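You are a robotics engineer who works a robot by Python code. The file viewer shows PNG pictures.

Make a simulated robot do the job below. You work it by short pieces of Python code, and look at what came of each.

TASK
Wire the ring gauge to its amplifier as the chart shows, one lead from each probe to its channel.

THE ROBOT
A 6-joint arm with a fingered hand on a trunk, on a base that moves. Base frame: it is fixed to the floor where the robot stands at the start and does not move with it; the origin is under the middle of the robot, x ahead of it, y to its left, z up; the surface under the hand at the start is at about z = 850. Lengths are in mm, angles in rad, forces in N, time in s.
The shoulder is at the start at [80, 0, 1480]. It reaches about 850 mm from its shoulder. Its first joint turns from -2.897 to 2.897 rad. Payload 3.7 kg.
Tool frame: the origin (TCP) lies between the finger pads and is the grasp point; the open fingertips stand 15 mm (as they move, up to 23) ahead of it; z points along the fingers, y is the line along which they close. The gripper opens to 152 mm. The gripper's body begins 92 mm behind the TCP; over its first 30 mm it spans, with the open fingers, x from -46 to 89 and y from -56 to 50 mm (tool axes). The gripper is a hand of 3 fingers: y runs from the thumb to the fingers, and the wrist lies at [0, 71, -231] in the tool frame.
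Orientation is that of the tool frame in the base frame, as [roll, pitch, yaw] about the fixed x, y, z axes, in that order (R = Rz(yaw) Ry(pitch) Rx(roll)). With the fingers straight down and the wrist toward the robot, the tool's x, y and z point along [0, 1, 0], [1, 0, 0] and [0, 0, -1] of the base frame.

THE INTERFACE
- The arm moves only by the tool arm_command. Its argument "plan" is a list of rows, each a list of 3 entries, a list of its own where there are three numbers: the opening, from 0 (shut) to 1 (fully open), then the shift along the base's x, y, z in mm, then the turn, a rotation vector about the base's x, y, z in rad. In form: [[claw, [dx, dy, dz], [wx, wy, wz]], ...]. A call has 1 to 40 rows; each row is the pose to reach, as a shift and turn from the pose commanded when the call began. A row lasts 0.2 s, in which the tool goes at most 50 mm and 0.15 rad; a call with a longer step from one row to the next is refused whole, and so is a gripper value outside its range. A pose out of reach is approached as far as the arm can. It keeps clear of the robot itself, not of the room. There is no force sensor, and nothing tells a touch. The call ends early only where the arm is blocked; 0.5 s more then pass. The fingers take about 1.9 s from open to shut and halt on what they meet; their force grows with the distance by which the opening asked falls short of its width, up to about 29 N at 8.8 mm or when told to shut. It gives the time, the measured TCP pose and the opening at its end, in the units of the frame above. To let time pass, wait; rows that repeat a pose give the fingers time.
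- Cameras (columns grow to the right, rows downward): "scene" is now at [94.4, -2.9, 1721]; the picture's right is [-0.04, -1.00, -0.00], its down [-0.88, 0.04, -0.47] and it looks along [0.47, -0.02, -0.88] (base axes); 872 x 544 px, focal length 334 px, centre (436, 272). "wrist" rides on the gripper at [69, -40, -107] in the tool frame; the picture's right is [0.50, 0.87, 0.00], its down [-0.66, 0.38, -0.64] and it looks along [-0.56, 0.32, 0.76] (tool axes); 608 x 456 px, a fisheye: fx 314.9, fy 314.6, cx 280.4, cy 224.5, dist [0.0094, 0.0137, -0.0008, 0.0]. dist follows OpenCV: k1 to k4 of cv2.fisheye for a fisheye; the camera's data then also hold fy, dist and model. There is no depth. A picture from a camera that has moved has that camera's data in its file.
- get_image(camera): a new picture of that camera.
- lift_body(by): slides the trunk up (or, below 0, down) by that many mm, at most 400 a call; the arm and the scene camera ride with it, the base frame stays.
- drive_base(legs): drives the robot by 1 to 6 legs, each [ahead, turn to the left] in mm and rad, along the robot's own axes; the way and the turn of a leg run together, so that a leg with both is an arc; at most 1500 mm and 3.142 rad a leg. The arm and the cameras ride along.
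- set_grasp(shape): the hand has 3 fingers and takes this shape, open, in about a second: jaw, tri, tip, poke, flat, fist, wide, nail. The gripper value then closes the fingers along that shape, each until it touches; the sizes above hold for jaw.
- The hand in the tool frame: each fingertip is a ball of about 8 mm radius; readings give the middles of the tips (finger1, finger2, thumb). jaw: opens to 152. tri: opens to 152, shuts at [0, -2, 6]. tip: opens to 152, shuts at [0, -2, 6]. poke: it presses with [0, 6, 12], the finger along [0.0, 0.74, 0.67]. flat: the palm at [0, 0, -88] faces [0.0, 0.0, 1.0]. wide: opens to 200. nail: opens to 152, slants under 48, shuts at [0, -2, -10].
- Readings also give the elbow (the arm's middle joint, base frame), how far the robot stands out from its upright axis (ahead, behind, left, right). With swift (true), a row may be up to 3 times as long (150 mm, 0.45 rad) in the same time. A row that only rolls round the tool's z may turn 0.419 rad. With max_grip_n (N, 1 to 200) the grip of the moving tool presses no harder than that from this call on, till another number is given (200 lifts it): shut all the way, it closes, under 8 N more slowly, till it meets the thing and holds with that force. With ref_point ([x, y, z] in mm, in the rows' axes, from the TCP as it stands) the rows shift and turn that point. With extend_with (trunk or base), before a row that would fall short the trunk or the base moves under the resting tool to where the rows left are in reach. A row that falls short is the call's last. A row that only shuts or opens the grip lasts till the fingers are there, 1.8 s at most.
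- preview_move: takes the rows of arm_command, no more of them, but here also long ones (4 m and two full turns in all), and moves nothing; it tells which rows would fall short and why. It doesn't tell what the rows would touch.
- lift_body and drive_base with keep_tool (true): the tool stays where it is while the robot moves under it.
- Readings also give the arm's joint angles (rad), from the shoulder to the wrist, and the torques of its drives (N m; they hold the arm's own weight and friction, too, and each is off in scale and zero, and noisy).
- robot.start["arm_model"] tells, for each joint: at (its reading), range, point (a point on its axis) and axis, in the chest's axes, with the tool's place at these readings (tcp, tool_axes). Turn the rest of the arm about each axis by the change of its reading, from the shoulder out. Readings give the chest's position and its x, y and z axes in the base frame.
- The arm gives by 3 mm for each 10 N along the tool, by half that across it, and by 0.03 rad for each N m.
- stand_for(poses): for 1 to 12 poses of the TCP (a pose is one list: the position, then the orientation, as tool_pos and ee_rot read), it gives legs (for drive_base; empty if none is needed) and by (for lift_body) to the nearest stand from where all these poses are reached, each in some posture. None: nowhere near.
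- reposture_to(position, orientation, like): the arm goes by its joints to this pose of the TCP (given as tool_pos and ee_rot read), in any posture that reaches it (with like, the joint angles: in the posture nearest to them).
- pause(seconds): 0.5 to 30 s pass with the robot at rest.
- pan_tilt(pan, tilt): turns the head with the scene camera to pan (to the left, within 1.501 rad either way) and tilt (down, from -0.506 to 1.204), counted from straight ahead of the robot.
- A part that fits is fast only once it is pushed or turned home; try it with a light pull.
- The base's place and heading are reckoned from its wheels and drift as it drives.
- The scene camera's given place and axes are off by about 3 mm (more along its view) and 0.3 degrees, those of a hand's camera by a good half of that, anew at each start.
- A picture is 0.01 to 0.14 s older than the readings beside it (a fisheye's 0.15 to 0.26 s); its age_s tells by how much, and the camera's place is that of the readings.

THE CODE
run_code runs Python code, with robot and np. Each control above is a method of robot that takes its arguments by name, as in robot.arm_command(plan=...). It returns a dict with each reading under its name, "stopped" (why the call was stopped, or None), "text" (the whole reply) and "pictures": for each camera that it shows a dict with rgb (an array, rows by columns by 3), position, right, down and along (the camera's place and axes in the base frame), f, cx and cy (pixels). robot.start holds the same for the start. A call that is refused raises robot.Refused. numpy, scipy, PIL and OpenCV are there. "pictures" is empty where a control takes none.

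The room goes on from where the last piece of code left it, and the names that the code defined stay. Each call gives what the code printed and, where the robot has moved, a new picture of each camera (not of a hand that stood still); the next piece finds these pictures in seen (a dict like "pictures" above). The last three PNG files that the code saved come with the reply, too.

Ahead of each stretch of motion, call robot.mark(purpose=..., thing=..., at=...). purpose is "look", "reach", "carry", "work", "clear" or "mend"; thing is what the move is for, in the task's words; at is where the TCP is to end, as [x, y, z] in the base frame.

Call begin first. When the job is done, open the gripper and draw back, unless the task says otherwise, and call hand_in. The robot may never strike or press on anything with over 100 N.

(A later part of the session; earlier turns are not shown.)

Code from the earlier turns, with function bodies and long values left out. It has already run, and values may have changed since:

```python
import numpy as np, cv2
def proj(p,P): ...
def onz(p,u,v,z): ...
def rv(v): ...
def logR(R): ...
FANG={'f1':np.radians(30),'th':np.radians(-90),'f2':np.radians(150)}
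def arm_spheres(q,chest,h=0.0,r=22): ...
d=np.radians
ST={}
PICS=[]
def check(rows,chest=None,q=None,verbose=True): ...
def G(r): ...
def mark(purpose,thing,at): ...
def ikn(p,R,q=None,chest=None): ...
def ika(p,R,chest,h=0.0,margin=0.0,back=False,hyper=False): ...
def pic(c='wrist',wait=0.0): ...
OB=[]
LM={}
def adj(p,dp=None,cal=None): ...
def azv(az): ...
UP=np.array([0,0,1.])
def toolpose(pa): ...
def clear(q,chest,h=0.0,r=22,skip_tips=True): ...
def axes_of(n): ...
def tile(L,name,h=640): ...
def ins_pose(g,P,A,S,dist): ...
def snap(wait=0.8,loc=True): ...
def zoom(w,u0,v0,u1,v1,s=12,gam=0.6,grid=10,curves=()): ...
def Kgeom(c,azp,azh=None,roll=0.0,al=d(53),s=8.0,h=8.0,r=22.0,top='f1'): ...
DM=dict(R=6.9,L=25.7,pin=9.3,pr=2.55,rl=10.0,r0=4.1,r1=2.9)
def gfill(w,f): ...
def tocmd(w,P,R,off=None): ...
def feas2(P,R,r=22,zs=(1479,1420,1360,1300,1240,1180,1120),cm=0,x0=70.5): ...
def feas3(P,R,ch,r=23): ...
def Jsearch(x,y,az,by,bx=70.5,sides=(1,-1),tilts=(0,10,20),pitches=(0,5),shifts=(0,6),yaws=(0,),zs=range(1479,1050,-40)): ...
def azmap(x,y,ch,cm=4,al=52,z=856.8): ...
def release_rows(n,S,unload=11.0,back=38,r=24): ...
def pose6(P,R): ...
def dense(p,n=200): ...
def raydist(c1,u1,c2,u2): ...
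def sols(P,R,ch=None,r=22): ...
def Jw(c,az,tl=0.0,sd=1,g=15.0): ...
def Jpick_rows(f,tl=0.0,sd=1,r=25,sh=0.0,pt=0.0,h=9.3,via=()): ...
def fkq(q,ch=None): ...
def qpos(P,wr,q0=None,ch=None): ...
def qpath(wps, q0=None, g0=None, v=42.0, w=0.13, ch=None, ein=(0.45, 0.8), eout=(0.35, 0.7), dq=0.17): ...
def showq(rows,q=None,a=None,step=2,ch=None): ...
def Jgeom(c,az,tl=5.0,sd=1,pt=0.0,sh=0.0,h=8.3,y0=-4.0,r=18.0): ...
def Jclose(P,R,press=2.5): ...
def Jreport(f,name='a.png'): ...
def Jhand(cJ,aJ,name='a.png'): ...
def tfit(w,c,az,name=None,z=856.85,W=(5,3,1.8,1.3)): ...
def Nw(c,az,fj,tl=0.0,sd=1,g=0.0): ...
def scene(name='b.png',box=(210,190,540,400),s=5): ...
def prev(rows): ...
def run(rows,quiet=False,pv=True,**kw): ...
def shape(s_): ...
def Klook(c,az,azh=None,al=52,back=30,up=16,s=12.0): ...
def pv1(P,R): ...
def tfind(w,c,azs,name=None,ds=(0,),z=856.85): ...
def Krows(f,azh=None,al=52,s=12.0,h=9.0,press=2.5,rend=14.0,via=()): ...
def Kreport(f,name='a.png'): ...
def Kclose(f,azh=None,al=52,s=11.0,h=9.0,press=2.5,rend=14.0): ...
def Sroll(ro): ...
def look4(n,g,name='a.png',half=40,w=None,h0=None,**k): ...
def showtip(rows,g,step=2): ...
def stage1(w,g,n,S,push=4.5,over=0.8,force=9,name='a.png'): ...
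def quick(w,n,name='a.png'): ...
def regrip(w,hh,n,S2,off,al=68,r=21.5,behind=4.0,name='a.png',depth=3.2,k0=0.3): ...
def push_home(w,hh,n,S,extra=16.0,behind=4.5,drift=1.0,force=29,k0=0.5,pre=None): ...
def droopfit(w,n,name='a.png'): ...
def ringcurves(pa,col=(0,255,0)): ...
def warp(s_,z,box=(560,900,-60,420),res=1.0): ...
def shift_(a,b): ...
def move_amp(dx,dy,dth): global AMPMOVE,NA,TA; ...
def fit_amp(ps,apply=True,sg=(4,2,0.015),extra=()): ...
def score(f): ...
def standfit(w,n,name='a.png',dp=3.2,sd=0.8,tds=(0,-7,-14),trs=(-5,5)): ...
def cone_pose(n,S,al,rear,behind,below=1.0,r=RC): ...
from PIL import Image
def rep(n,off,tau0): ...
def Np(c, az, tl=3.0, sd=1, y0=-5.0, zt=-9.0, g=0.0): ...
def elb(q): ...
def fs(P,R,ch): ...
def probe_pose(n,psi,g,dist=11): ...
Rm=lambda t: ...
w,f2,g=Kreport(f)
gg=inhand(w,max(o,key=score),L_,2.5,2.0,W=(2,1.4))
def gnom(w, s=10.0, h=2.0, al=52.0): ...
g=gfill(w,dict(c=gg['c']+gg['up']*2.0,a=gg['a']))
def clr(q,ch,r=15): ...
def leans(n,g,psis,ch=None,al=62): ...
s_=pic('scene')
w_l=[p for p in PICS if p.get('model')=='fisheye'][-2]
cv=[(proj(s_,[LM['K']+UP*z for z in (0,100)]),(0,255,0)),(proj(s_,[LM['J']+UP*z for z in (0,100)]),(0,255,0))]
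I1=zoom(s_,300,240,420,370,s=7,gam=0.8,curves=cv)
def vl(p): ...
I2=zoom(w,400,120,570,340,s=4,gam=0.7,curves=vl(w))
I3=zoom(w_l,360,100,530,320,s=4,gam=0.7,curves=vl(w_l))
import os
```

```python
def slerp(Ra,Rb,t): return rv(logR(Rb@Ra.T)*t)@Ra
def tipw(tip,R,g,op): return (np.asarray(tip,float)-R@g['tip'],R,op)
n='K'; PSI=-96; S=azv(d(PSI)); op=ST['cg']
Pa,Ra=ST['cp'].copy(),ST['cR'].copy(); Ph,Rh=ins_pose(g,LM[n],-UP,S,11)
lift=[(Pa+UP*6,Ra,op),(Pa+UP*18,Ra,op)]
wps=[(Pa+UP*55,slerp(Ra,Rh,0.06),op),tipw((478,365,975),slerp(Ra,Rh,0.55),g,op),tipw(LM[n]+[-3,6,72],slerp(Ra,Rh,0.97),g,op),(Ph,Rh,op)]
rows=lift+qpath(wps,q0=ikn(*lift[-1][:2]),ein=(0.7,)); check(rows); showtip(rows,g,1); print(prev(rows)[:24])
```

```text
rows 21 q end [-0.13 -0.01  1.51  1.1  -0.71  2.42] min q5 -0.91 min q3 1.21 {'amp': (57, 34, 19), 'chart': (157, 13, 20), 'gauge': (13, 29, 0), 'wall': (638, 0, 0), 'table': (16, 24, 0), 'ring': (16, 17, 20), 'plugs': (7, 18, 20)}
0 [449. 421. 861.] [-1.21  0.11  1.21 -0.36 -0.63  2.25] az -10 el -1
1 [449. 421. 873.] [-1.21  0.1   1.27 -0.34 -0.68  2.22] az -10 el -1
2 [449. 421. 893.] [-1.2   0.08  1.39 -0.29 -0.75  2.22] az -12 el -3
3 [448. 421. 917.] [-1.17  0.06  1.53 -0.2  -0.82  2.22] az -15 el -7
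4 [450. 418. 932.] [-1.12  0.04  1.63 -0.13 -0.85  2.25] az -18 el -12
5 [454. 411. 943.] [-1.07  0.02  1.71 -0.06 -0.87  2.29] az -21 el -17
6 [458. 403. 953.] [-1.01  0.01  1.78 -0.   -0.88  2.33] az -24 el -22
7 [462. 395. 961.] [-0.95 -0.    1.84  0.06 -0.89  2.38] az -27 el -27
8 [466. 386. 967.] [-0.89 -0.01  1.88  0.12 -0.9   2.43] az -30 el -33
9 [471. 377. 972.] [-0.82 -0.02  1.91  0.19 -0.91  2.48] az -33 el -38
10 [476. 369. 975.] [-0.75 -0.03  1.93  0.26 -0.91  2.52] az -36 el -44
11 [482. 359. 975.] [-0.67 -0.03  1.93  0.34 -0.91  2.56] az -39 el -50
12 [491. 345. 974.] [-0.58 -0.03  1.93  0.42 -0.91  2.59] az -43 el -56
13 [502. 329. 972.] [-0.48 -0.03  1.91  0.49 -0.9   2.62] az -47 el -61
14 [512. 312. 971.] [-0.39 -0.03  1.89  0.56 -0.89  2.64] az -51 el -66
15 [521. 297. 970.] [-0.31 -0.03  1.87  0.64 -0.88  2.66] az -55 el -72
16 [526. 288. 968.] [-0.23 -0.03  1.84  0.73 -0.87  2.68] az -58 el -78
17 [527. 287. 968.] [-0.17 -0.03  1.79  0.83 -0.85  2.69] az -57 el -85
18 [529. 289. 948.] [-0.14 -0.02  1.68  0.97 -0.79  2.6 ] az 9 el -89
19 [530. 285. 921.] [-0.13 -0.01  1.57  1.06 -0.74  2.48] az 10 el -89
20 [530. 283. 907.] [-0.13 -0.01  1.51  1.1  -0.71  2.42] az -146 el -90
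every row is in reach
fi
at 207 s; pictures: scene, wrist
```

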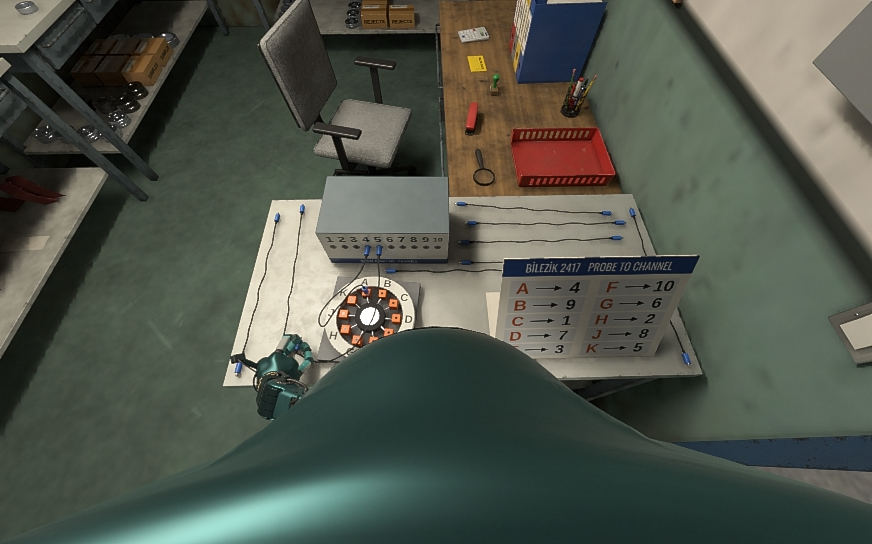

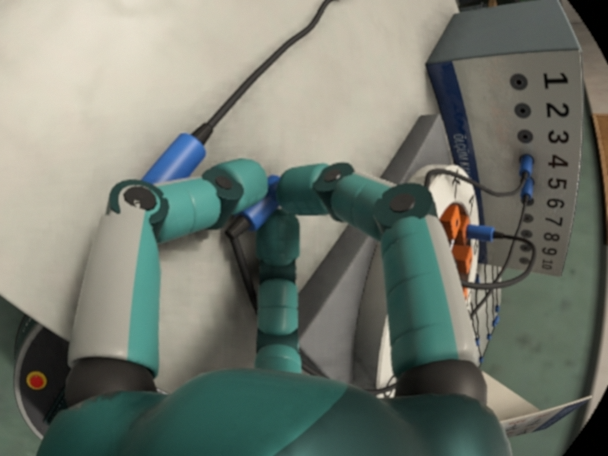

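```python
mark('carry','plug to probe K',Ph)
run(rows,max_grip_n=8,pv=False)
w,g=look4(n,g)
```

```text
t 211.7 p [530.7, 272.2, 929.4] e [-2.667, 0.488, -0.997] gap 16.4 tips [[8.2, 4.7, 2.6], [-13.5, 7.7, 5.3], [-0.9, -14.9, 4.9]] 
  q [-0.126, -0.009, 0.0, 1.504, 1.115, -0.705, 2.403] tau [0.63, 8.84, -0.72, 6.12, 0.21, 0.62, 0.09] chest [64.5, 83.9, 1478.5] stop None
  err [ 1.68  0.3  -1.86] [-0.   -0.01 -0.01]
loc ['s1', 'B', 'C', 'D', 'E', 'H'] [-1.35 -1.4  -1.75] [ 0.9  0.2 -0.8] res [0.05 0.19 0.08 0.08 0.16 0.62]
c [-7.95 -4.38 10.32] a [0.51 0.4  0.76] tip [ 3.42  4.54 27.44] rms 0.38 34 alpha 49.8 fing [  5.91   0.75  19.17  -1.85 -13.46   4.17  -4.76  12.25   4.12]
   sd [0.8 1.4]
tip: depth -8.48  right -0.68  down/near -1.13 | tilt 2.2 -1.1 deg | cmd-tool [-0.13  0.99  1.54]
at 212 s; pictures: scene, wrist, a.png
```

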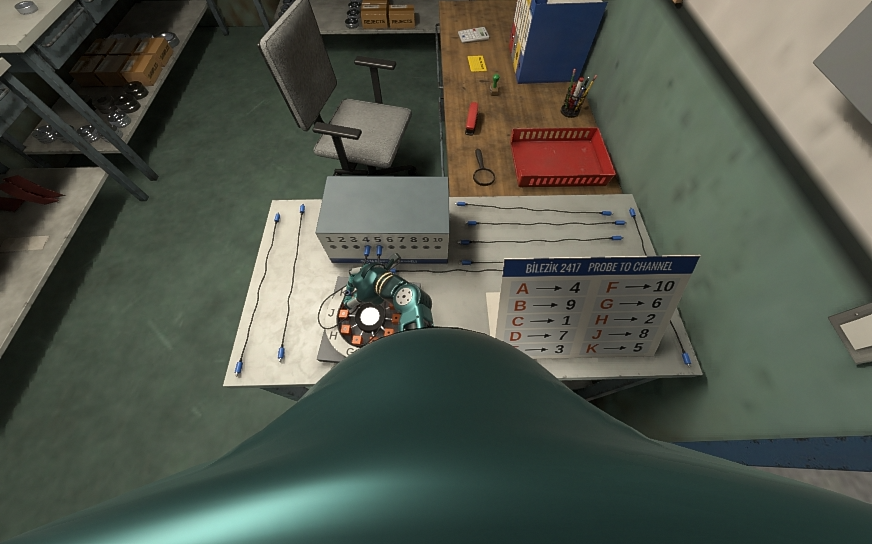

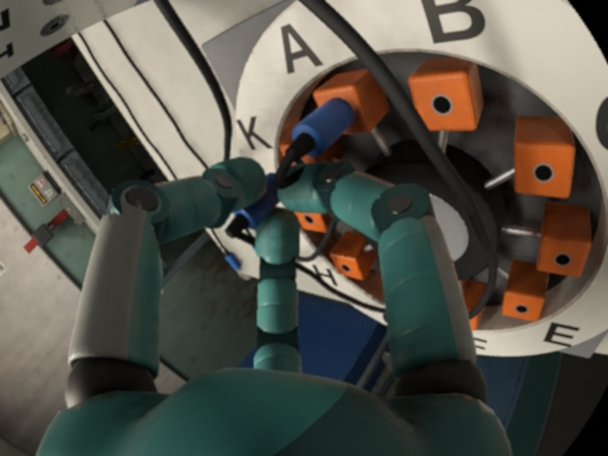

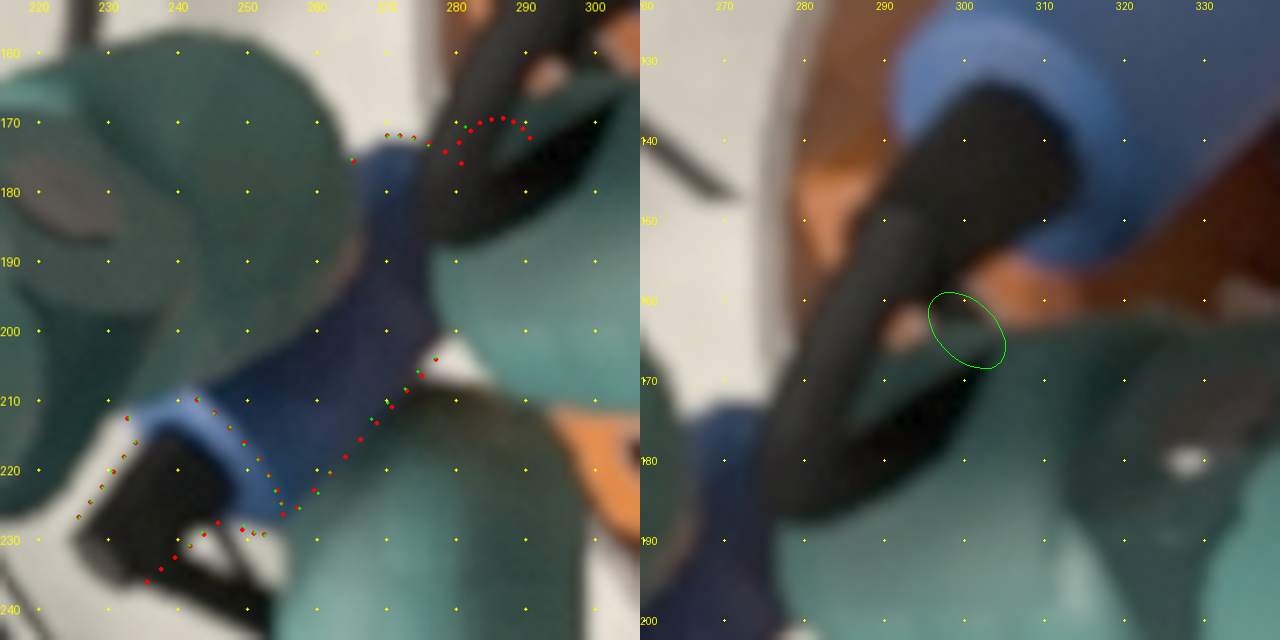

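```python
g['h']=3.4
w,gg,hh,off=stage1(w,g,n,S,push=4.0)
```

```text
ray [-0.33  0.77 -0.54] turn [2.2 1.1 0.5]
rows 6 q end [-0.1   0.01  1.41  1.22 -0.73  2.31] min q5 -0.76 min q3 1.41 {'amp': (53, 34, 0), 'chart': (143, 13, 0), 'gauge': (24, 17, 5), 'wall': (639, 0, 0), 'table': (53, 19, 5), 'ring': (0, 17, 5), 'plugs': (6, 18, 0)}
t 213.5 p [528.9, 270.8, 918.3] e [-2.661, 0.53, -0.986] gap 15.0 tips [[5.7, 3.8, 3.0], [-11.5, 6.8, 5.1], [-0.1, -14.8, 6.1]] 
  q [-0.099, 0.01, 0.0, 1.419, 1.216, -0.723, 2.313] tau [0.39, 8.02, -0.55, 4.24, 0.07, 0.24, -0.06] chest [64.3, 83.6, 1478.5] stop None
  err [ 0.68 -0.07  1.97] [-0.   -0.01 -0.01]
loc ['s1', 'B', 'C', 'D', 'E', 'H'] [-0.56 -1.68 -1.8 ] [-0.5  1.2 -1.3] res [0.17 0.05 0.08 0.07 0.22 0.28]
force [-0.32  1.38 -3.64] lag [ 2.67 -0.57 -0.51]
c [-7.72 -5.18  9.7 ] a [0.52 0.35 0.78] tip [ 4.04  2.59 27.11] rms 0.38 25 alpha 51.0 fing [  4.95  -0.88  16.74  -1.41 -12.33   5.    -2.13  12.07   3.65]
   sd [0.9 2.8]
tip: depth 2.63  right 0.05  down/near -1.10 | tilt -0.6 -3.0 deg | cmd-tool [ 0.38  1.56 -1.13]
K: tip depth 2.9 right 0.0 down -0.2; tilt right -0.5 down -1.6; rms 0.24 n 18 [0.6 1.5]
at 214 s; pictures: scene, wrist, a.png
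```

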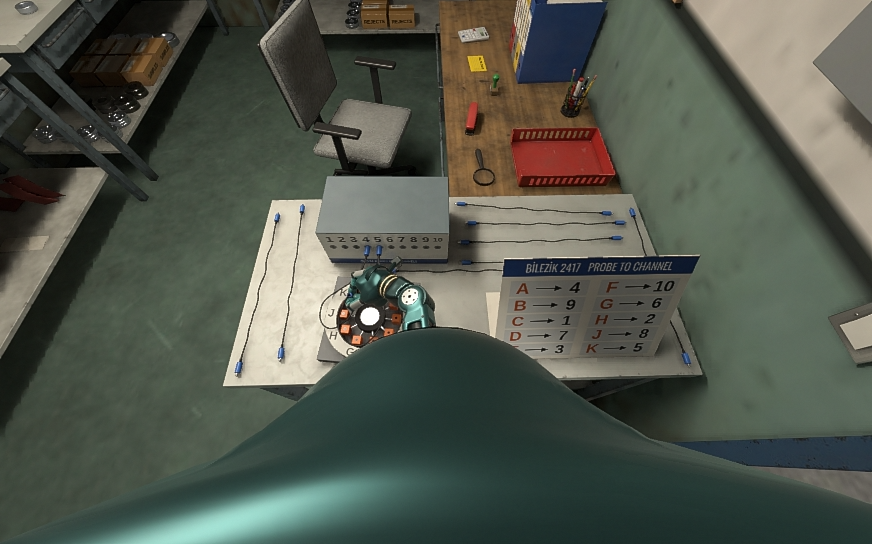

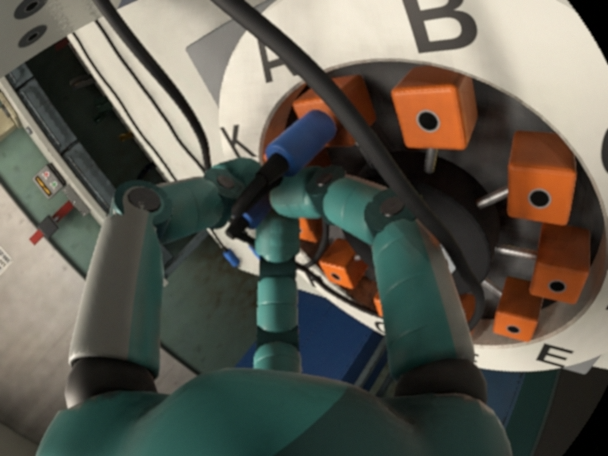

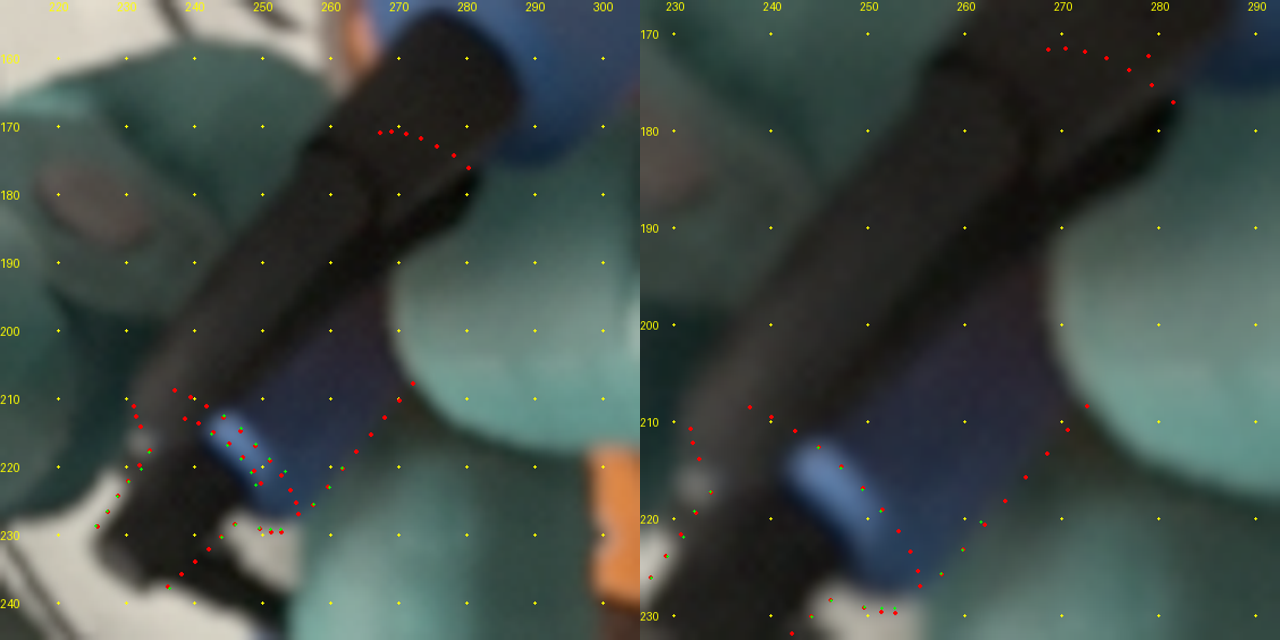

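```python
def slide_back(w,n,S2,off,al=62,depth=3.1,r=20.0,behind=6.0,below=3.0,droop=0.0,name='a.png',go=True):
    ax,ay,nn=axes_of(n); A=-nn; tp,tR=toolpose(adj(w))
    rear=LM[n]+A*(depth-DM['pin']-DM['L'])-UP*droop
    P,R=cone_pose(n,S2,al,rear,behind+0.7,below,12.1); Pc,Rc=tocmd(w,P,R,off)
    Pa,Ra=ST['cp'].copy(),ST['cR'].copy(); lag=max(0,(Pa-tp-off)@A-0.3); P1=Pa-A*lag; dR=logR(Rc@Ra.T); D=Pc-P1
    m=max(2,int(np.ceil(np.linalg.norm(dR)/0.135)))
    rows=[(P1,Ra,G(r)),(P1+D*0.12,Ra,G(r+1.5))]+[(P1+D*min(1,(k+1.3)/(m+0.3)),rv(dR*(k+1)/m)@Ra,G(r+1.5)) for k in range(m)]
    check(rows)
    if not go: return rows
    mark('work','plug home in '+('channel '+n[1:] if n[0]=='s' else 'probe '+n),Pc+A*8)
    run(rows,max_grip_n=12,pv=False,quiet=True); w=snap(); hh=standfit(w,n,name); print('tips',w['tips'].ravel()); return w,hh
w,hh=slide_back(w,n,azv(d(-100)),off)
```

```text
rows 4 q end [-0.25  0.03  1.62  0.57 -0.78  2.96] min q5 -0.78 min q3 1.42 {'amp': (55, 34, 0), 'chart': (147, 13, 0), 'gauge': (23, 17, 0), 'wall': (639, 0, 0), 'table': (54, 19, 0), 'ring': (-1, 17, 0), 'plugs': (8, 18, 0)}
K: tip depth 3.1 right -0.3 down -0.3; tilt right -6.9 down -6.9; rms 9.00 n 0 None
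cmd-tool [1.5  1.59 1.29] rear off [3.96 3.96] fingers from rear (in,right,down) [  8.65  19.72   1.27  -8.99 -13.78  15.71  -9.4   -7.4  -22.  ]
tips [ 21.7  12.    7.4 -18.8  11.7   6.2   0.  -21.6   5.8]
at 216 s; pictures: scene, wrist
```

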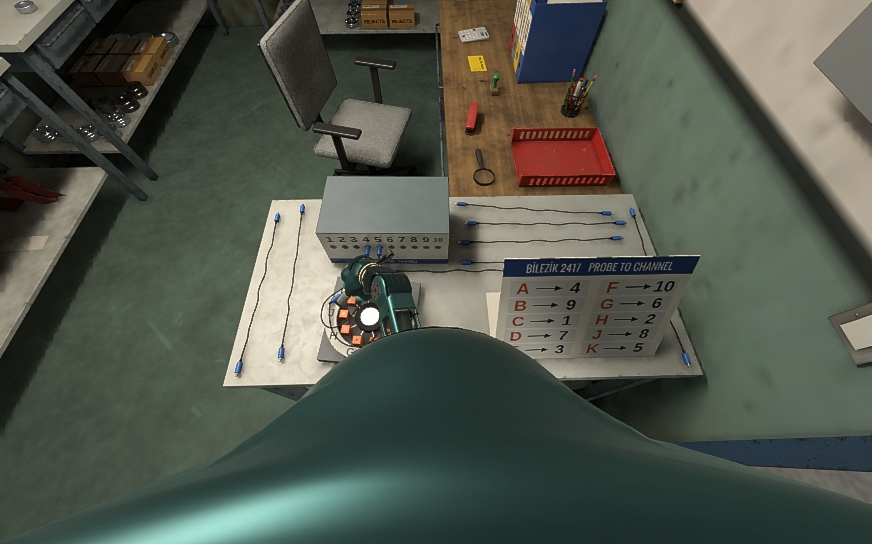

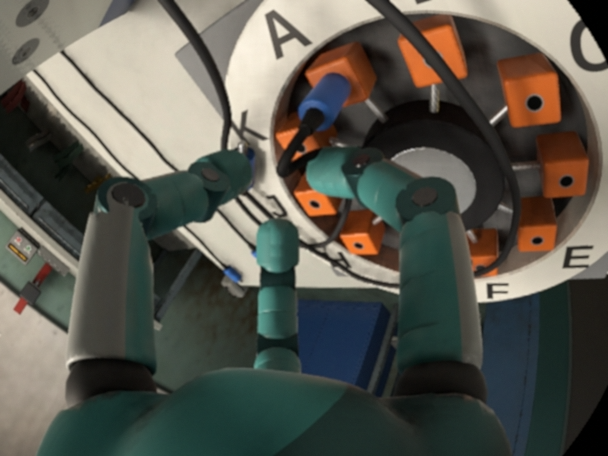

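```python
s_=pic('scene')
I1=zoom(s_,305,265,385,345,s=9,gam=0.8,grid=10)
ax,ay,nn=axes_of('K'); th=np.linspace(0,2*np.pi,30)
I2=zoom(w,205,95,345,235,s=5,gam=0.7,curves=[(proj(adj(w),[LM['K']+3*(ax*np.cos(t)+ay*np.sin(t)) for t in th]),(0,255,0))])
tile([I1,I2],'a.png',h=700)
```

```text
at 216 s; pictures: a.png
```

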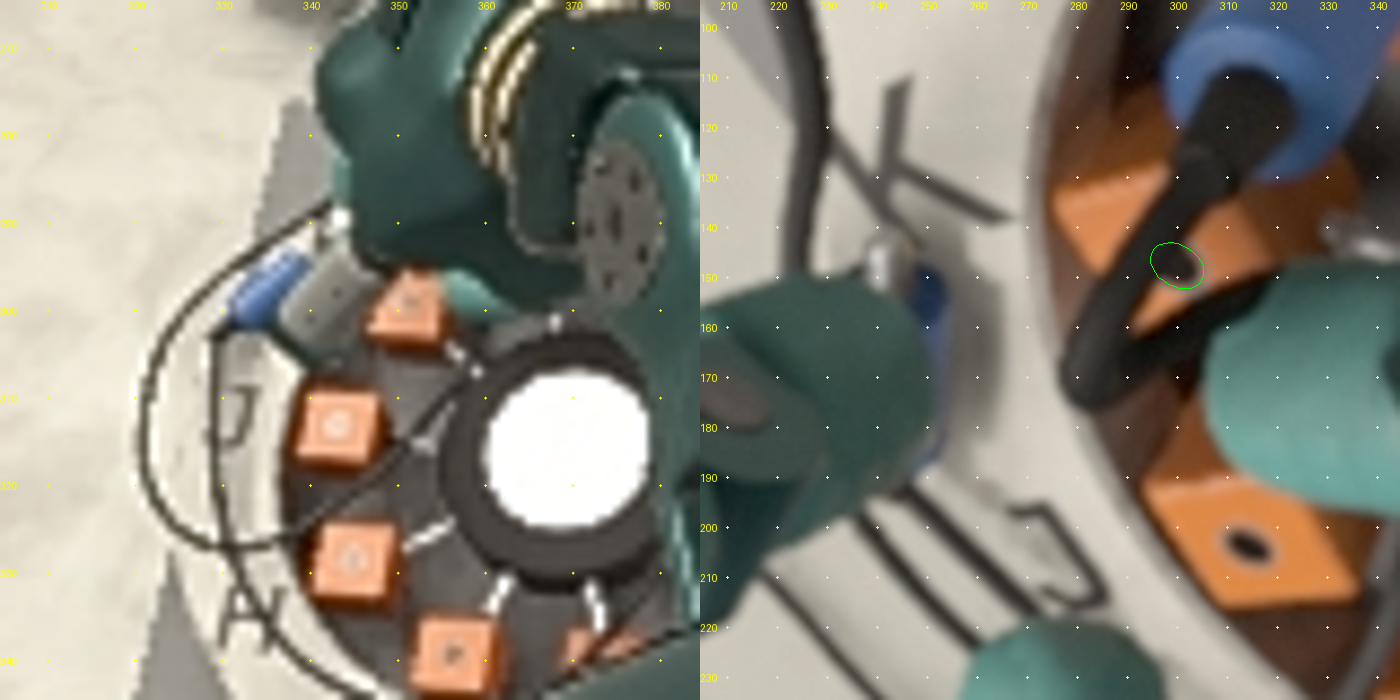

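```python
zz=900.85
print(onz(s_,335.3,297.6,zz),onz(s_,329.2,303,zz),onz(s_,339.2,294.2,zz),onz(adj(w),242.5,145,zz))
L_=[]; f=tfind(w,onz(s_,335.3,297.6,zz)[:2],(-45,-35,-25),L_,ds=(-3,0,3),z=zz); print(f); tile(L_,'a.png')
for az in (-45,-35,-25):
    P,R=Kgeom(np.array([*f['c'][:2],zz]),d(az),None,0,d(52),11.0,8.5); q=sols(P,R); print(az,[(np.round(a,2),clr(a,ST['chest'],22)) for a,b in q])
```

```text
[537.13 325.46 900.85] [522.45 340.41 900.85] [546.49 315.76 900.85] [547.95 309.95 900.85]
{'c': array([536.22, 318.07, 900.85]), 'a': array([ 0.94, -0.34,  0.  ]), 'n': 18, 'inl': 12.203001491698297, 'rms': 0.49, 'az': -19.978203775367632, 'sd': array([0.7, 2.3])}
-45 [(array([-0.94,  0.3 ,  1.11, -0.65, -0.91,  2.75]), {'gauge': (24, 22), 'ring': (0, 27)})]
-35 [(array([-0.92,  0.2 ,  1.25, -0.52, -0.84,  2.5 ]), {'gauge': (24, 22), 'ring': (0, 27)})]
-25 [(array([-0.87,  0.12,  1.36, -0.34, -0.78,  2.21]), {'gauge': (24, 22), 'ring': (0, 27)})]
at 216 s; pictures: a.png
```

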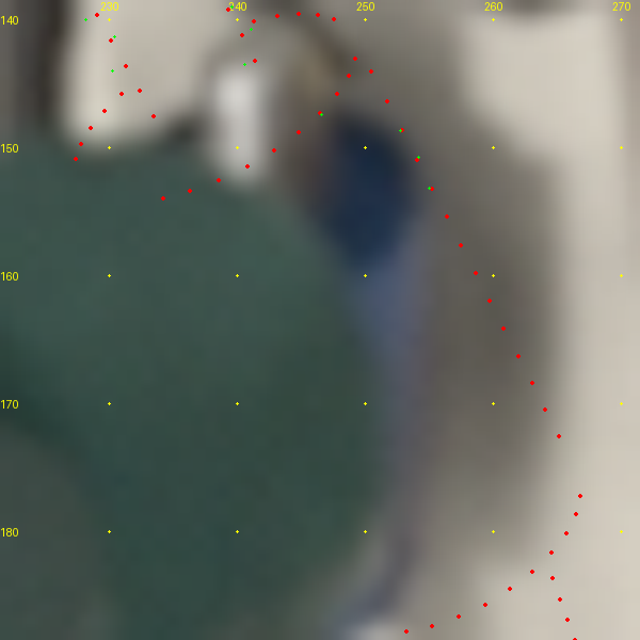

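```python
def Kg(c,az,azh=None,al=52,s=11.0,h=9.0): return Kgeom(np.asarray(c,float),d(az),None if azh is None else d(azh),0.0,d(al),s,h,22.0,'f1')
c0=np.array([535.5,324,zz]); Pk,Rk=Kg(c0,-44)
Pl=Pk-Rk[:,2]*26+UP*14
Pa,Ra=ST['cp'].copy(),ST['cR'].copy()
wps=[(Pa-Ra[:,2]*20+UP*18,Ra,G(22)),(np.array([512,305,1005.]),slerp(Ra,Rk,0.5),G(22)),(Pl+UP*25-Rk[:,2]*6,slerp(Ra,Rk,0.95),G(22)),(Pl,Rk,G(22))]
rows=qpath(wps); check(rows); showq(rows,step=2)
mark('mend','fallen plug of the lead for probe K',Pk)
run(rows,max_grip_n=12)
w=snap(); L_=[]; f=tfind(w,c0[:2],(-55,-45,-35),L_,ds=(-3,0,3),z=zz); print(f); tile(L_,'a.png'); print('cmd-tool',ST['cp']-toolpose(adj(w))[0],[o[1] for o in OB if o[0] is w])
```

```text
rows 101 q end [-1.01  0.29  1.24 -0.62 -1.04  2.7 ] min q5 -1.22 min q3 1.24 {'amp': (-13, 22, 9), 'chart': (193, 19, 12), 'gauge': (42, 17, 1), 'wall': (639, 0, 0), 'table': (87, 24, 100), 'ring': (18, 17, 1), 'plugs': (-6, 17, 1)}
0 [536. 271. 937.] [-0.25  0.03  1.63  0.54 -0.76  2.93] z [ 0.1  0.4 -0.9] 
2 [562. 237. 934.] [-0.25  0.03  1.63  0.42 -0.69  2.81] z [ 0.2  0.3 -0.9] 
4 [589. 201. 940.] [-0.25  0.03  1.63  0.29 -0.61  2.68] z [ 0.4  0.1 -0.9] 
6 [614. 166. 956.] [-0.25  0.03  1.64  0.17 -0.54  2.55] z [ 0.5 -0.1 -0.9] 
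8 [636. 135. 981.] [-0.24  0.03  1.64  0.04 -0.46  2.42] z [ 0.6 -0.3 -0.7] 
10 [ 654.  111. 1013.] [-0.24  0.03  1.64 -0.09 -0.39  2.3 ] z [ 0.7 -0.4 -0.6] 
12 [ 667.   94. 1051.] [-0.24  0.03  1.65 -0.21 -0.32  2.17] z [ 0.8 -0.5 -0.4] 
14 [ 675.   85. 1091.] [-0.24  0.03  1.65 -0.34 -0.24  2.05] z [ 0.8 -0.5 -0.2] 
16 [ 679.   85. 1133.] [-0.24  0.03  1.65 -0.46 -0.17  1.92] z [ 0.8 -0.5  0. ] 
18 [ 678.   94. 1172.] [-0.24  0.03  1.66 -0.59 -0.1   1.8 ] z [ 0.8 -0.5  0.2] 
20 [ 673.  112. 1208.] [-0.24  0.03  1.66 -0.71 -0.03  1.68] z [ 0.8 -0.4  0.4] 
22 [ 664.  136. 1238.] [-0.23  0.03  1.67 -0.84  0.04  1.55] z [ 0.8 -0.2  0.6] 
24 [ 652.  166. 1260.] [-0.23  0.03  1.67 -0.96  0.1   1.43] z [ 0.7 -0.1  0.7] 
26 [ 637.  200. 1273.] [-0.23  0.03  1.67 -1.09  0.17  1.31] z [0.6 0.1 0.8] 
28 [ 622.  235. 1277.] [-0.23  0.03  1.68 -1.22  0.24  1.18] z [0.5 0.3 0.8] 
30 [ 605.  270. 1270.] [-0.23  0.03  1.68 -1.35  0.31  1.06] z [0.4 0.5 0.7] 
32 [ 588.  302. 1255.] [-0.23  0.03  1.69 -1.47  0.38  0.93] z [0.4 0.7 0.7] 
34 [ 573.  329. 1230.] [-0.23  0.02  1.69 -1.6   0.44  0.81] z [0.3 0.8 0.5] 
36 [ 559.  350. 1198.] [-0.23  0.02  1.7  -1.74  0.51  0.69] z [0.2 0.9 0.3] 
38 [ 547.  362. 1161.] [-0.23  0.02  1.71 -1.87  0.57  0.56] z [0.1 1.  0.1] 
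40 [ 537.  365. 1120.] [-0.22  0.02  1.71 -2.    0.64  0.43] z [ 0.1  1.  -0.1] 
42 [ 530.  358. 1079.] [-0.22  0.02  1.72 -2.14  0.7   0.31] z [ 0.1  0.9 -0.3] 
44 [ 525.  341. 1039.] [-0.22  0.02  1.73 -2.28  0.77  0.18] z [ 0.   0.8 -0.5] 
46 [ 523.  315. 1004.] [-0.22  0.02  1.74 -2.42  0.83  0.05] z [ 0.   0.7 -0.7] 
48 [525. 280. 977.] [-0.22  0.02  1.76 -2.57  0.89 -0.08] z [ 0.1  0.5 -0.9] 
50 [ 535.  296. 1002.] [-0.23  0.02  1.78 -2.52  0.84 -0.02] z [ 0.1  0.6 -0.8] 
52 [ 544.  327. 1043.] [-0.24  0.03  1.79 -2.41  0.74  0.12] z [ 0.1  0.8 -0.6] 
54 [ 552.  348. 1088.] [-0.24  0.03  1.79 -2.29  0.64  0.26] z [ 0.2  0.9 -0.4] 
56 [ 560.  360. 1135.] [-0.25  0.03  1.8  -2.17  0.54  0.4 ] z [ 0.2  1.  -0.2] 
58 [ 568.  361. 1182.] [-0.26  0.03  1.8  -2.06  0.45  0.54] z [0.2 1.  0. ] 
60 [ 576.  353. 1226.] [-0.27  0.04  1.81 -1.95  0.35  0.67] z [0.3 0.9 0.2] 
62 [ 585.  336. 1265.] [-0.28  0.04  1.81 -1.83  0.26  0.8 ] z [0.3 0.8 0.4] 
64 [ 594.  311. 1296.] [-0.29  0.04  1.82 -1.72  0.16  0.94] z [0.4 0.7 0.6] 
66 [ 604.  281. 1320.] [-0.31  0.04  1.82 -1.61  0.07  1.07] z [0.4 0.5 0.7] 
68 [ 615.  247. 1333.] [-0.32  0.05  1.82 -1.5  -0.03  1.2 ] z [0.5 0.3 0.8] 
70 [ 626.  212. 1336.] [-0.33  0.05  1.83 -1.39 -0.12  1.33] z [0.5 0.1 0.8] 
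72 [ 637.  179. 1328.] [-0.34  0.05  1.83 -1.28 -0.21  1.46] z [ 0.6 -0.1  0.8] 
74 [ 646.  149. 1310.] [-0.36  0.06  1.83 -1.17 -0.31  1.59] z [ 0.7 -0.3  0.7] 
76 [ 653.  125. 1283.] [-0.37  0.06  1.83 -1.06 -0.4   1.73] z [ 0.7 -0.4  0.6] 
78 [ 658.  109. 1248.] [-0.39  0.06  1.84 -0.94 -0.5   1.86] z [ 0.7 -0.6  0.4] 
80 [ 658.  102. 1208.] [-0.41  0.07  1.84 -0.83 -0.59  2.  ] z [ 0.8 -0.6  0.2] 
82 [ 654.  106. 1164.] [-0.43  0.07  1.84 -0.71 -0.69  2.14] z [ 0.7 -0.7 -0.1] 
84 [ 643.  121. 1119.] [-0.45  0.08  1.85 -0.59 -0.79  2.28] z [ 0.7 -0.6 -0.3] 
86 [ 625.  146. 1077.] [-0.48  0.09  1.85 -0.47 -0.9   2.42] z [ 0.6 -0.6 -0.5] 
88 [ 598.  182. 1041.] [-0.51  0.1   1.85 -0.34 -1.    2.57] z [ 0.5 -0.5 -0.7] 
90 [ 561.  229. 1013.] [-0.56  0.11  1.85 -0.21 -1.11  2.73] z [ 0.4 -0.3 -0.9] 
92 [ 516.  295. 1003.] [-0.66  0.14  1.86 -0.09 -1.22  2.87] z [ 0.2 -0.2 -1. ] 
94 [ 511.  329. 1000.] [-0.8   0.19  1.76 -0.21 -1.21  2.8 ] z [ 0.3 -0.3 -0.9] 
96 [512. 342. 992.] [-0.91  0.23  1.61 -0.37 -1.19  2.72] z [ 0.4 -0.4 -0.8] 
98 [516. 344. 976.] [-0.99  0.27  1.41 -0.54 -1.15  2.67] z [ 0.5 -0.5 -0.7] 
100 [519. 339. 945.] [-1.01  0.29  1.24 -0.62 -1.04  2.7 ] z [ 0.6 -0.5 -0.6] 
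PREVIEW: would fall short: row 26 (row 26: joint 6 at its end (1 is at the shoulder); short by 13.0 mm and 3.403 rad; another posture of the arm reaches the last pose; with extend_with the robot looks for a place from which the rows are in reach)
fingertips at the last pose, as now bent (base frame): [[527.0, 372.0, 1122.0], [533.0, 371.0, 1160.0], [563.0, 367.0, 1137.0]]
Traceback (most recent call last):
  File "code194", line 8, in <module>
    run(rows,max_grip_n=12)
    ~~~^^^^^^^^^^^^^^^^^^^^
  File "code141", line 6, in run
    if 'every row is in reach' not in t: print('PREVIEW:',t); raise RuntimeError('preview')
                                                              ^^^^^^^^^^^^^^^^^^^^^^^^^^^^^
RuntimeError: preview
at 216 s; pictures: scene, wrist
```

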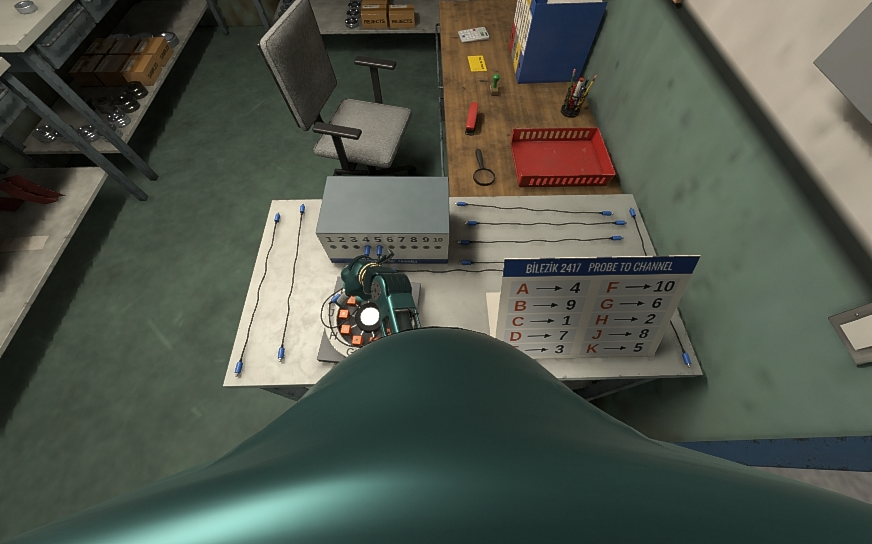

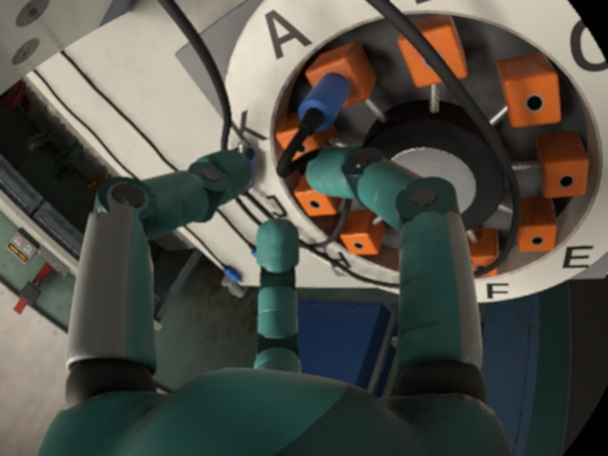

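```python
def audit(rows,lim={},say=True,q=None,ch=None,dqm=0.34):
    ch=ST['chest'] if ch is None else ch; q=ikn(ST['cp'],ST['cR']) if q is None else q; mn={}; bad=[]; e_=9; q6=[]; q5=[]
    for i,(P,R,op) in enumerate(rows):
        q2=ikn(P,R,q,ch)
        if q2 is None: bad.append('no ik %d'%i); break
        if np.abs(q2-q).max()>dqm: bad.append('jump %d'%i)
        if np.linalg.norm(fkq(q2,ch)[0]-P)>2: bad.append('reach %d'%i)
        q=q2; e_=min(e_,elb(q)); q6.append(q[5]); q5.append(q[4])
        for k,v in clear(q,ch,ST['h'],r=8+76*op if op>0.03 else 14).items():
            if k not in mn or v[0]<mn[k][0]: mn[k]=(v[0],v[1],i)
    for k,v in mn.items():
        if v[0]<lim.get(k,3): bad.append('%s %s'%(k,v))
    if e_<0.0: bad.append('elbow %.2f'%e_)
    if say: print('rows',len(rows),'q end',np.round(q,2),'q5 %.2f..%.2f q6 %.2f..%.2f elbow %.2f'%(min(q5),max(q5),min(q6),max(q6),e_),{k:v for k,v in mn.items() if v[0]<30})
    if bad: raise RuntimeError('audit: '+'; '.join(bad))
    return q
def go2(rows,lim={},pv=None,dqm=0.34,**kw):
    audit(rows,lim,dqm=dqm); return run(rows,pv=(len(rows)>6 if pv is None else pv),quiet=True,**kw)
qa=ikn(ST['cp'],ST['cR']); print(qa)
q1_=qpos(Pa+UP*32-Ra[:,2]*6,[0.42,-0.92,2.95])
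wps=[(q1_,G(22)),(np.array([514,308,1000.]),slerp(Ra,Rk,0.55),G(22)),(Pl+UP*25-Rk[:,2]*6,slerp(Ra,Rk,0.95),G(22)),(Pl,Rk,G(22))]
rows=qpath(wps); showq(rows,step=1)
mark('mend','fallen plug of the lead for probe K',Pk)
go2(rows,max_grip_n=12)
w=snap(); L_=[]; f=tfind(w,c0[:2],(-55,-45,-35),L_,ds=(-3,0,3),z=zz); print(f); tile(L_,'a.png'); print('cmd-tool',ST['cp']-toolpose(adj(w))[0],[o[1] for o in OB if o[0] is w])
```

```text
[-0.25  0.03  1.62  0.57 -0.78  2.96]
0 [531. 279. 952.] [-0.26  0.03  1.68  0.53 -0.82  2.96] z [ 0.1  0.4 -0.9] 
1 [532. 278. 974.] [-0.29  0.03  1.78  0.46 -0.88  2.95] z [ 0.1  0.4 -0.9] 
2 [522. 274. 970.] [-0.33  0.03  1.8   0.37 -0.95  2.95] z [ 0.1  0.3 -1. ] 
3 [513. 274. 965.] [-0.39  0.04  1.81  0.29 -1.02  2.93] z [ 0.1  0.2 -1. ] 
4 [508. 276. 964.] [-0.45  0.06  1.81  0.2  -1.08  2.92] z [ 0.1  0.1 -1. ] 
5 [505. 282. 969.] [-0.52  0.09  1.81  0.11 -1.13  2.9 ] z [ 0.1 -0.  -1. ] 
6 [506. 290. 978.] [-0.6   0.11  1.81  0.01 -1.18  2.88] z [ 0.1 -0.1 -1. ] 
7 [510. 302. 991.] [-0.68  0.14  1.81 -0.09 -1.21  2.85] z [ 0.2 -0.2 -1. ] 
8 [ 517.  314. 1006.] [-0.75  0.17  1.81 -0.18 -1.21  2.82] z [ 0.3 -0.2 -0.9] 
9 [ 519.  326. 1011.] [-0.81  0.19  1.77 -0.26 -1.21  2.79] z [ 0.4 -0.3 -0.9] 
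10 [ 518.  336. 1008.] [-0.87  0.22  1.7  -0.33 -1.2   2.75] z [ 0.4 -0.3 -0.8] 
11 [ 517.  344. 1000.] [-0.92  0.24  1.62 -0.4  -1.19  2.71] z [ 0.5 -0.4 -0.8] 
12 [515. 347. 989.] [-0.97  0.26  1.52 -0.47 -1.17  2.68] z [ 0.5 -0.5 -0.7] 
13 [516. 343. 975.] [-0.99  0.27  1.4  -0.54 -1.14  2.67] z [ 0.5 -0.5 -0.7] 
14 [518. 341. 956.] [-1.    0.28  1.3  -0.59 -1.08  2.69] z [ 0.6 -0.5 -0.6] 
15 [519. 339. 945.] [-1.01  0.29  1.24 -0.62 -1.04  2.7 ] z [ 0.6 -0.5 -0.6] 
rows 16 q end [-1.01  0.29  1.24 -0.62 -1.04  2.7 ] q5 -1.21..-0.82 q6 2.67..2.96 elbow 0.42 {'plugs': (15, 18, 0)}
{'c': array([533.93, 323.81, 900.85]), 'a': array([ 0.7 , -0.72,  0.  ]), 'n': 22, 'inl': 17.284807815108454, 'rms': 0.33, 'az': -45.95545698558974, 'sd': array([0.3, 0.7])}
cmd-tool [0.35 2.5  1.23] ['s7', 's8', 's9', 'K']
at 219 s; pictures: scene, wrist, a.png
```

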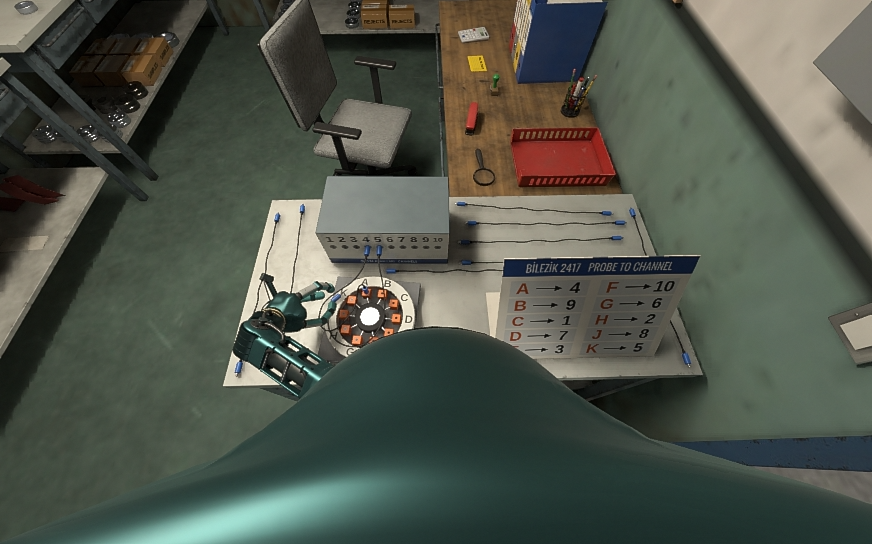

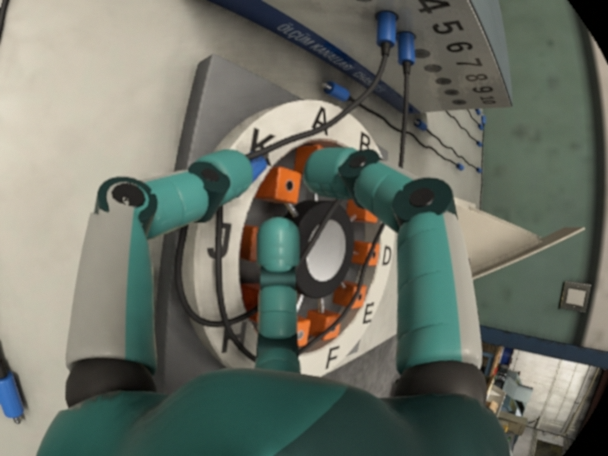

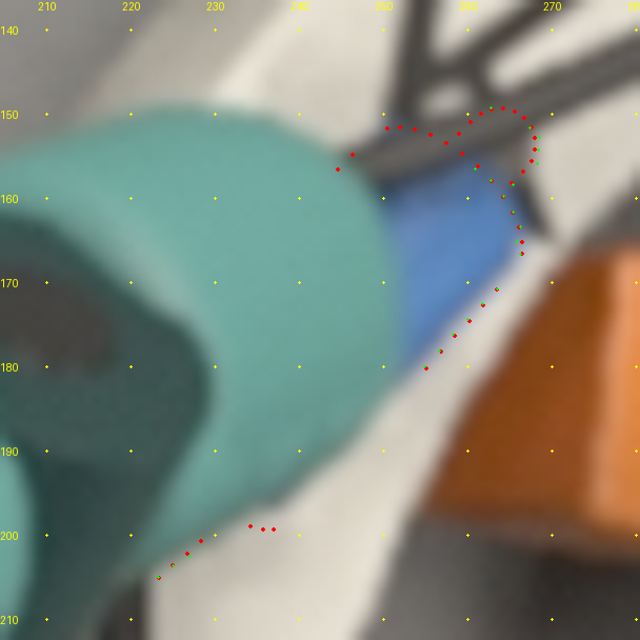

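```python
s_=pic('scene')
I1=zoom(s_,310,255,375,335,s=10,gam=0.8,grid=5)
I2=zoom(w,165,60,405,340,s=3,gam=0.8,grid=20)
tile([I1,I2],'a.png',h=800)
```

```text
at 219 s; pictures: a.png
```

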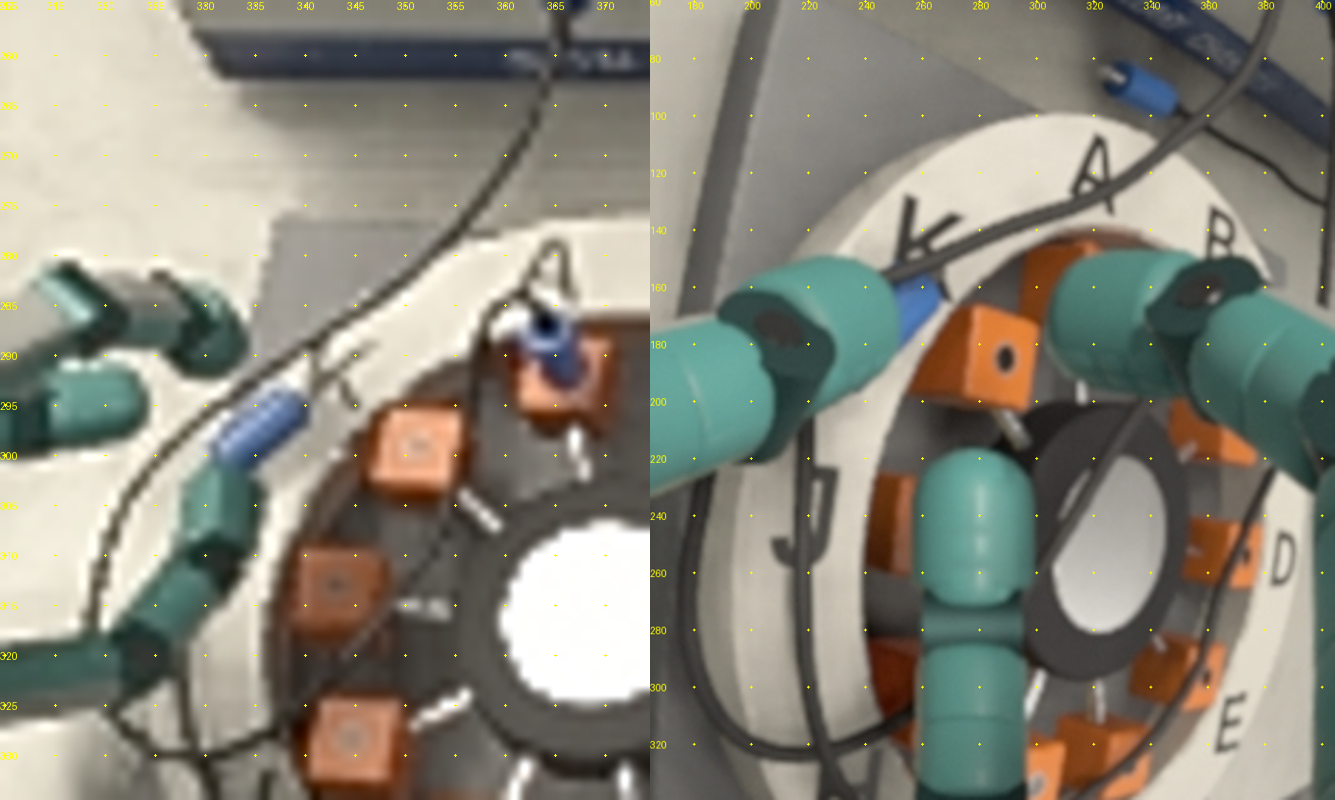

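```python
def tricurve(pA,A_,pB,B_,zr=(852,1020)):
    B_=np.array(B_,float); o=[]
    for u in A_:
        best_=None
        for z in np.arange(zr[0],zr[1],0.5):
            X=onz(pA,*u,z); m=proj(pB,X); a=B_[:-1]; b=B_[1:]; t=np.clip(((m-a)*(b-a)).sum(1)/((b-a)**2).sum(1),0,1); e=np.linalg.norm(a+t[:,None]*(b-a)-m,axis=1).min()
            if best_ is None or e<best_[0]: best_=(e,X)
        o.append(np.r_[best_[1],best_[0]])
    return np.array(o)
du=np.array([335.5,297.0])-proj(s_,f['c']); print('scene bias px',du, np.array([351.3,299])-proj(s_,LM['K']))
A_=np.array([(360,272.5),(355,279),(350,283.5),(345,286.5),(340,289.5),(335,292.5),(330,295.5),(325,300.5),(321,307),(319,315),(320,324),(324,328.5)])-du
B_=[(380,70),(372,87),(358,101),(340,118),(320,130),(300,135.5),(280,142),(260,151),(248,156),(222,172),(198,196),(183,230),(179,260),(181,290),(192,315),(215,323),(240,319)]
X=tricurve(s_,A_,adj(w),B_)
M=np.stack([f['a'],np.cross(UP,f['a']),UP],1)
print(np.c_[X,(X[:,:3]-f['c'])@M])
```

```text
scene bias px [-0.26 -1.59] [-0.2  -0.69]
[[588.5  255.14 929.5    0.18  87.3   -8.51  28.65]
 [573.15 269.11 923.     0.18  66.58  -9.84  22.15]
 [563.84 283.36 916.5    0.22  49.87  -6.62  15.65]
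 [558.   297.37 912.     0.23  35.74  -1.08  11.15]
 [551.41 310.98 909.     0.06  21.38   3.65   8.15]
 [544.61 324.41 906.5    0.1    6.99   8.09   5.65]
 [536.9  337.17 906.     0.04  -7.54  11.42   5.15]
 [524.58 350.13 903.     0.22 -25.42  11.58   2.15]
 [507.28 359.44 901.5    0.33 -44.14   5.61   0.65]
 [485.54 362.81 900.5    0.22 -61.67  -7.67  -0.35]
 [458.85 356.1  905.5    0.04 -75.41 -31.52   4.65]
 [452.17 350.34 888.5    0.83 -75.91 -40.32 -12.35]]
at 219 s; pictures: none, as the robot has not moved
```

```python
off=ST['cp']-toolpose(adj(w))[0]; off[2]*=0.8
Pk,Rk=Kg(f['c'],f['az'],s=11.0,h=10.0); Pk=Pk+off; a_=f['a']; l_=np.cross(UP,a_)
pts=[(-31,-11,20),(-33,-15,8),(-33,-15,0.5),(-26,-6,0),(-13,-0.5,0),(-4,0.5,0),(0,0,0)]
rows=[(Pk+a_*x+l_*y+UP*z,Rk,G(22)) for x,y,z in pts]
print((ST['cp']-Pk)@M)
go2(rows,lim={'ring':-1},pv=False,max_grip_n=12)
w=snap(); L_=[]; f2=tfind(w,f['c'][:2],(f['az'],),L_,ds=(-3,0,3),z=zz); print(f2); tile(L_,'a.png')
tp,tR=toolpose(adj(w)); print('cmd-tool',ST['cp']-tp,'fingers',((w['tips']@tR.T+tp-f2['c'])@M).ravel())
```

```text
[-17.96  -1.63  27.95]
rows 7 q end [-0.96  0.33  1.07 -0.66 -0.93  2.78] q5 -1.06..-0.93 q6 2.78..2.86 elbow 0.71 {'gauge': (27, 27, 2), 'ring': (3, 27, 2)}
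{'c': array([534.73, 325.63, 900.85]), 'a': array([ 0.64, -0.77,  0.  ]), 'n': 75, 'inl': 62.51144883379535, 'rms': 0.43, 'az': -50.004702754462876, 'sd': array([0.1, 0.4])}
cmd-tool [ 0.19 -0.11  0.18] fingers [ 15.1    0.39  30.    -4.3  -19.47   4.47  -5.03  18.76   4.35]
at 221 s; pictures: scene, wrist, a.png
```

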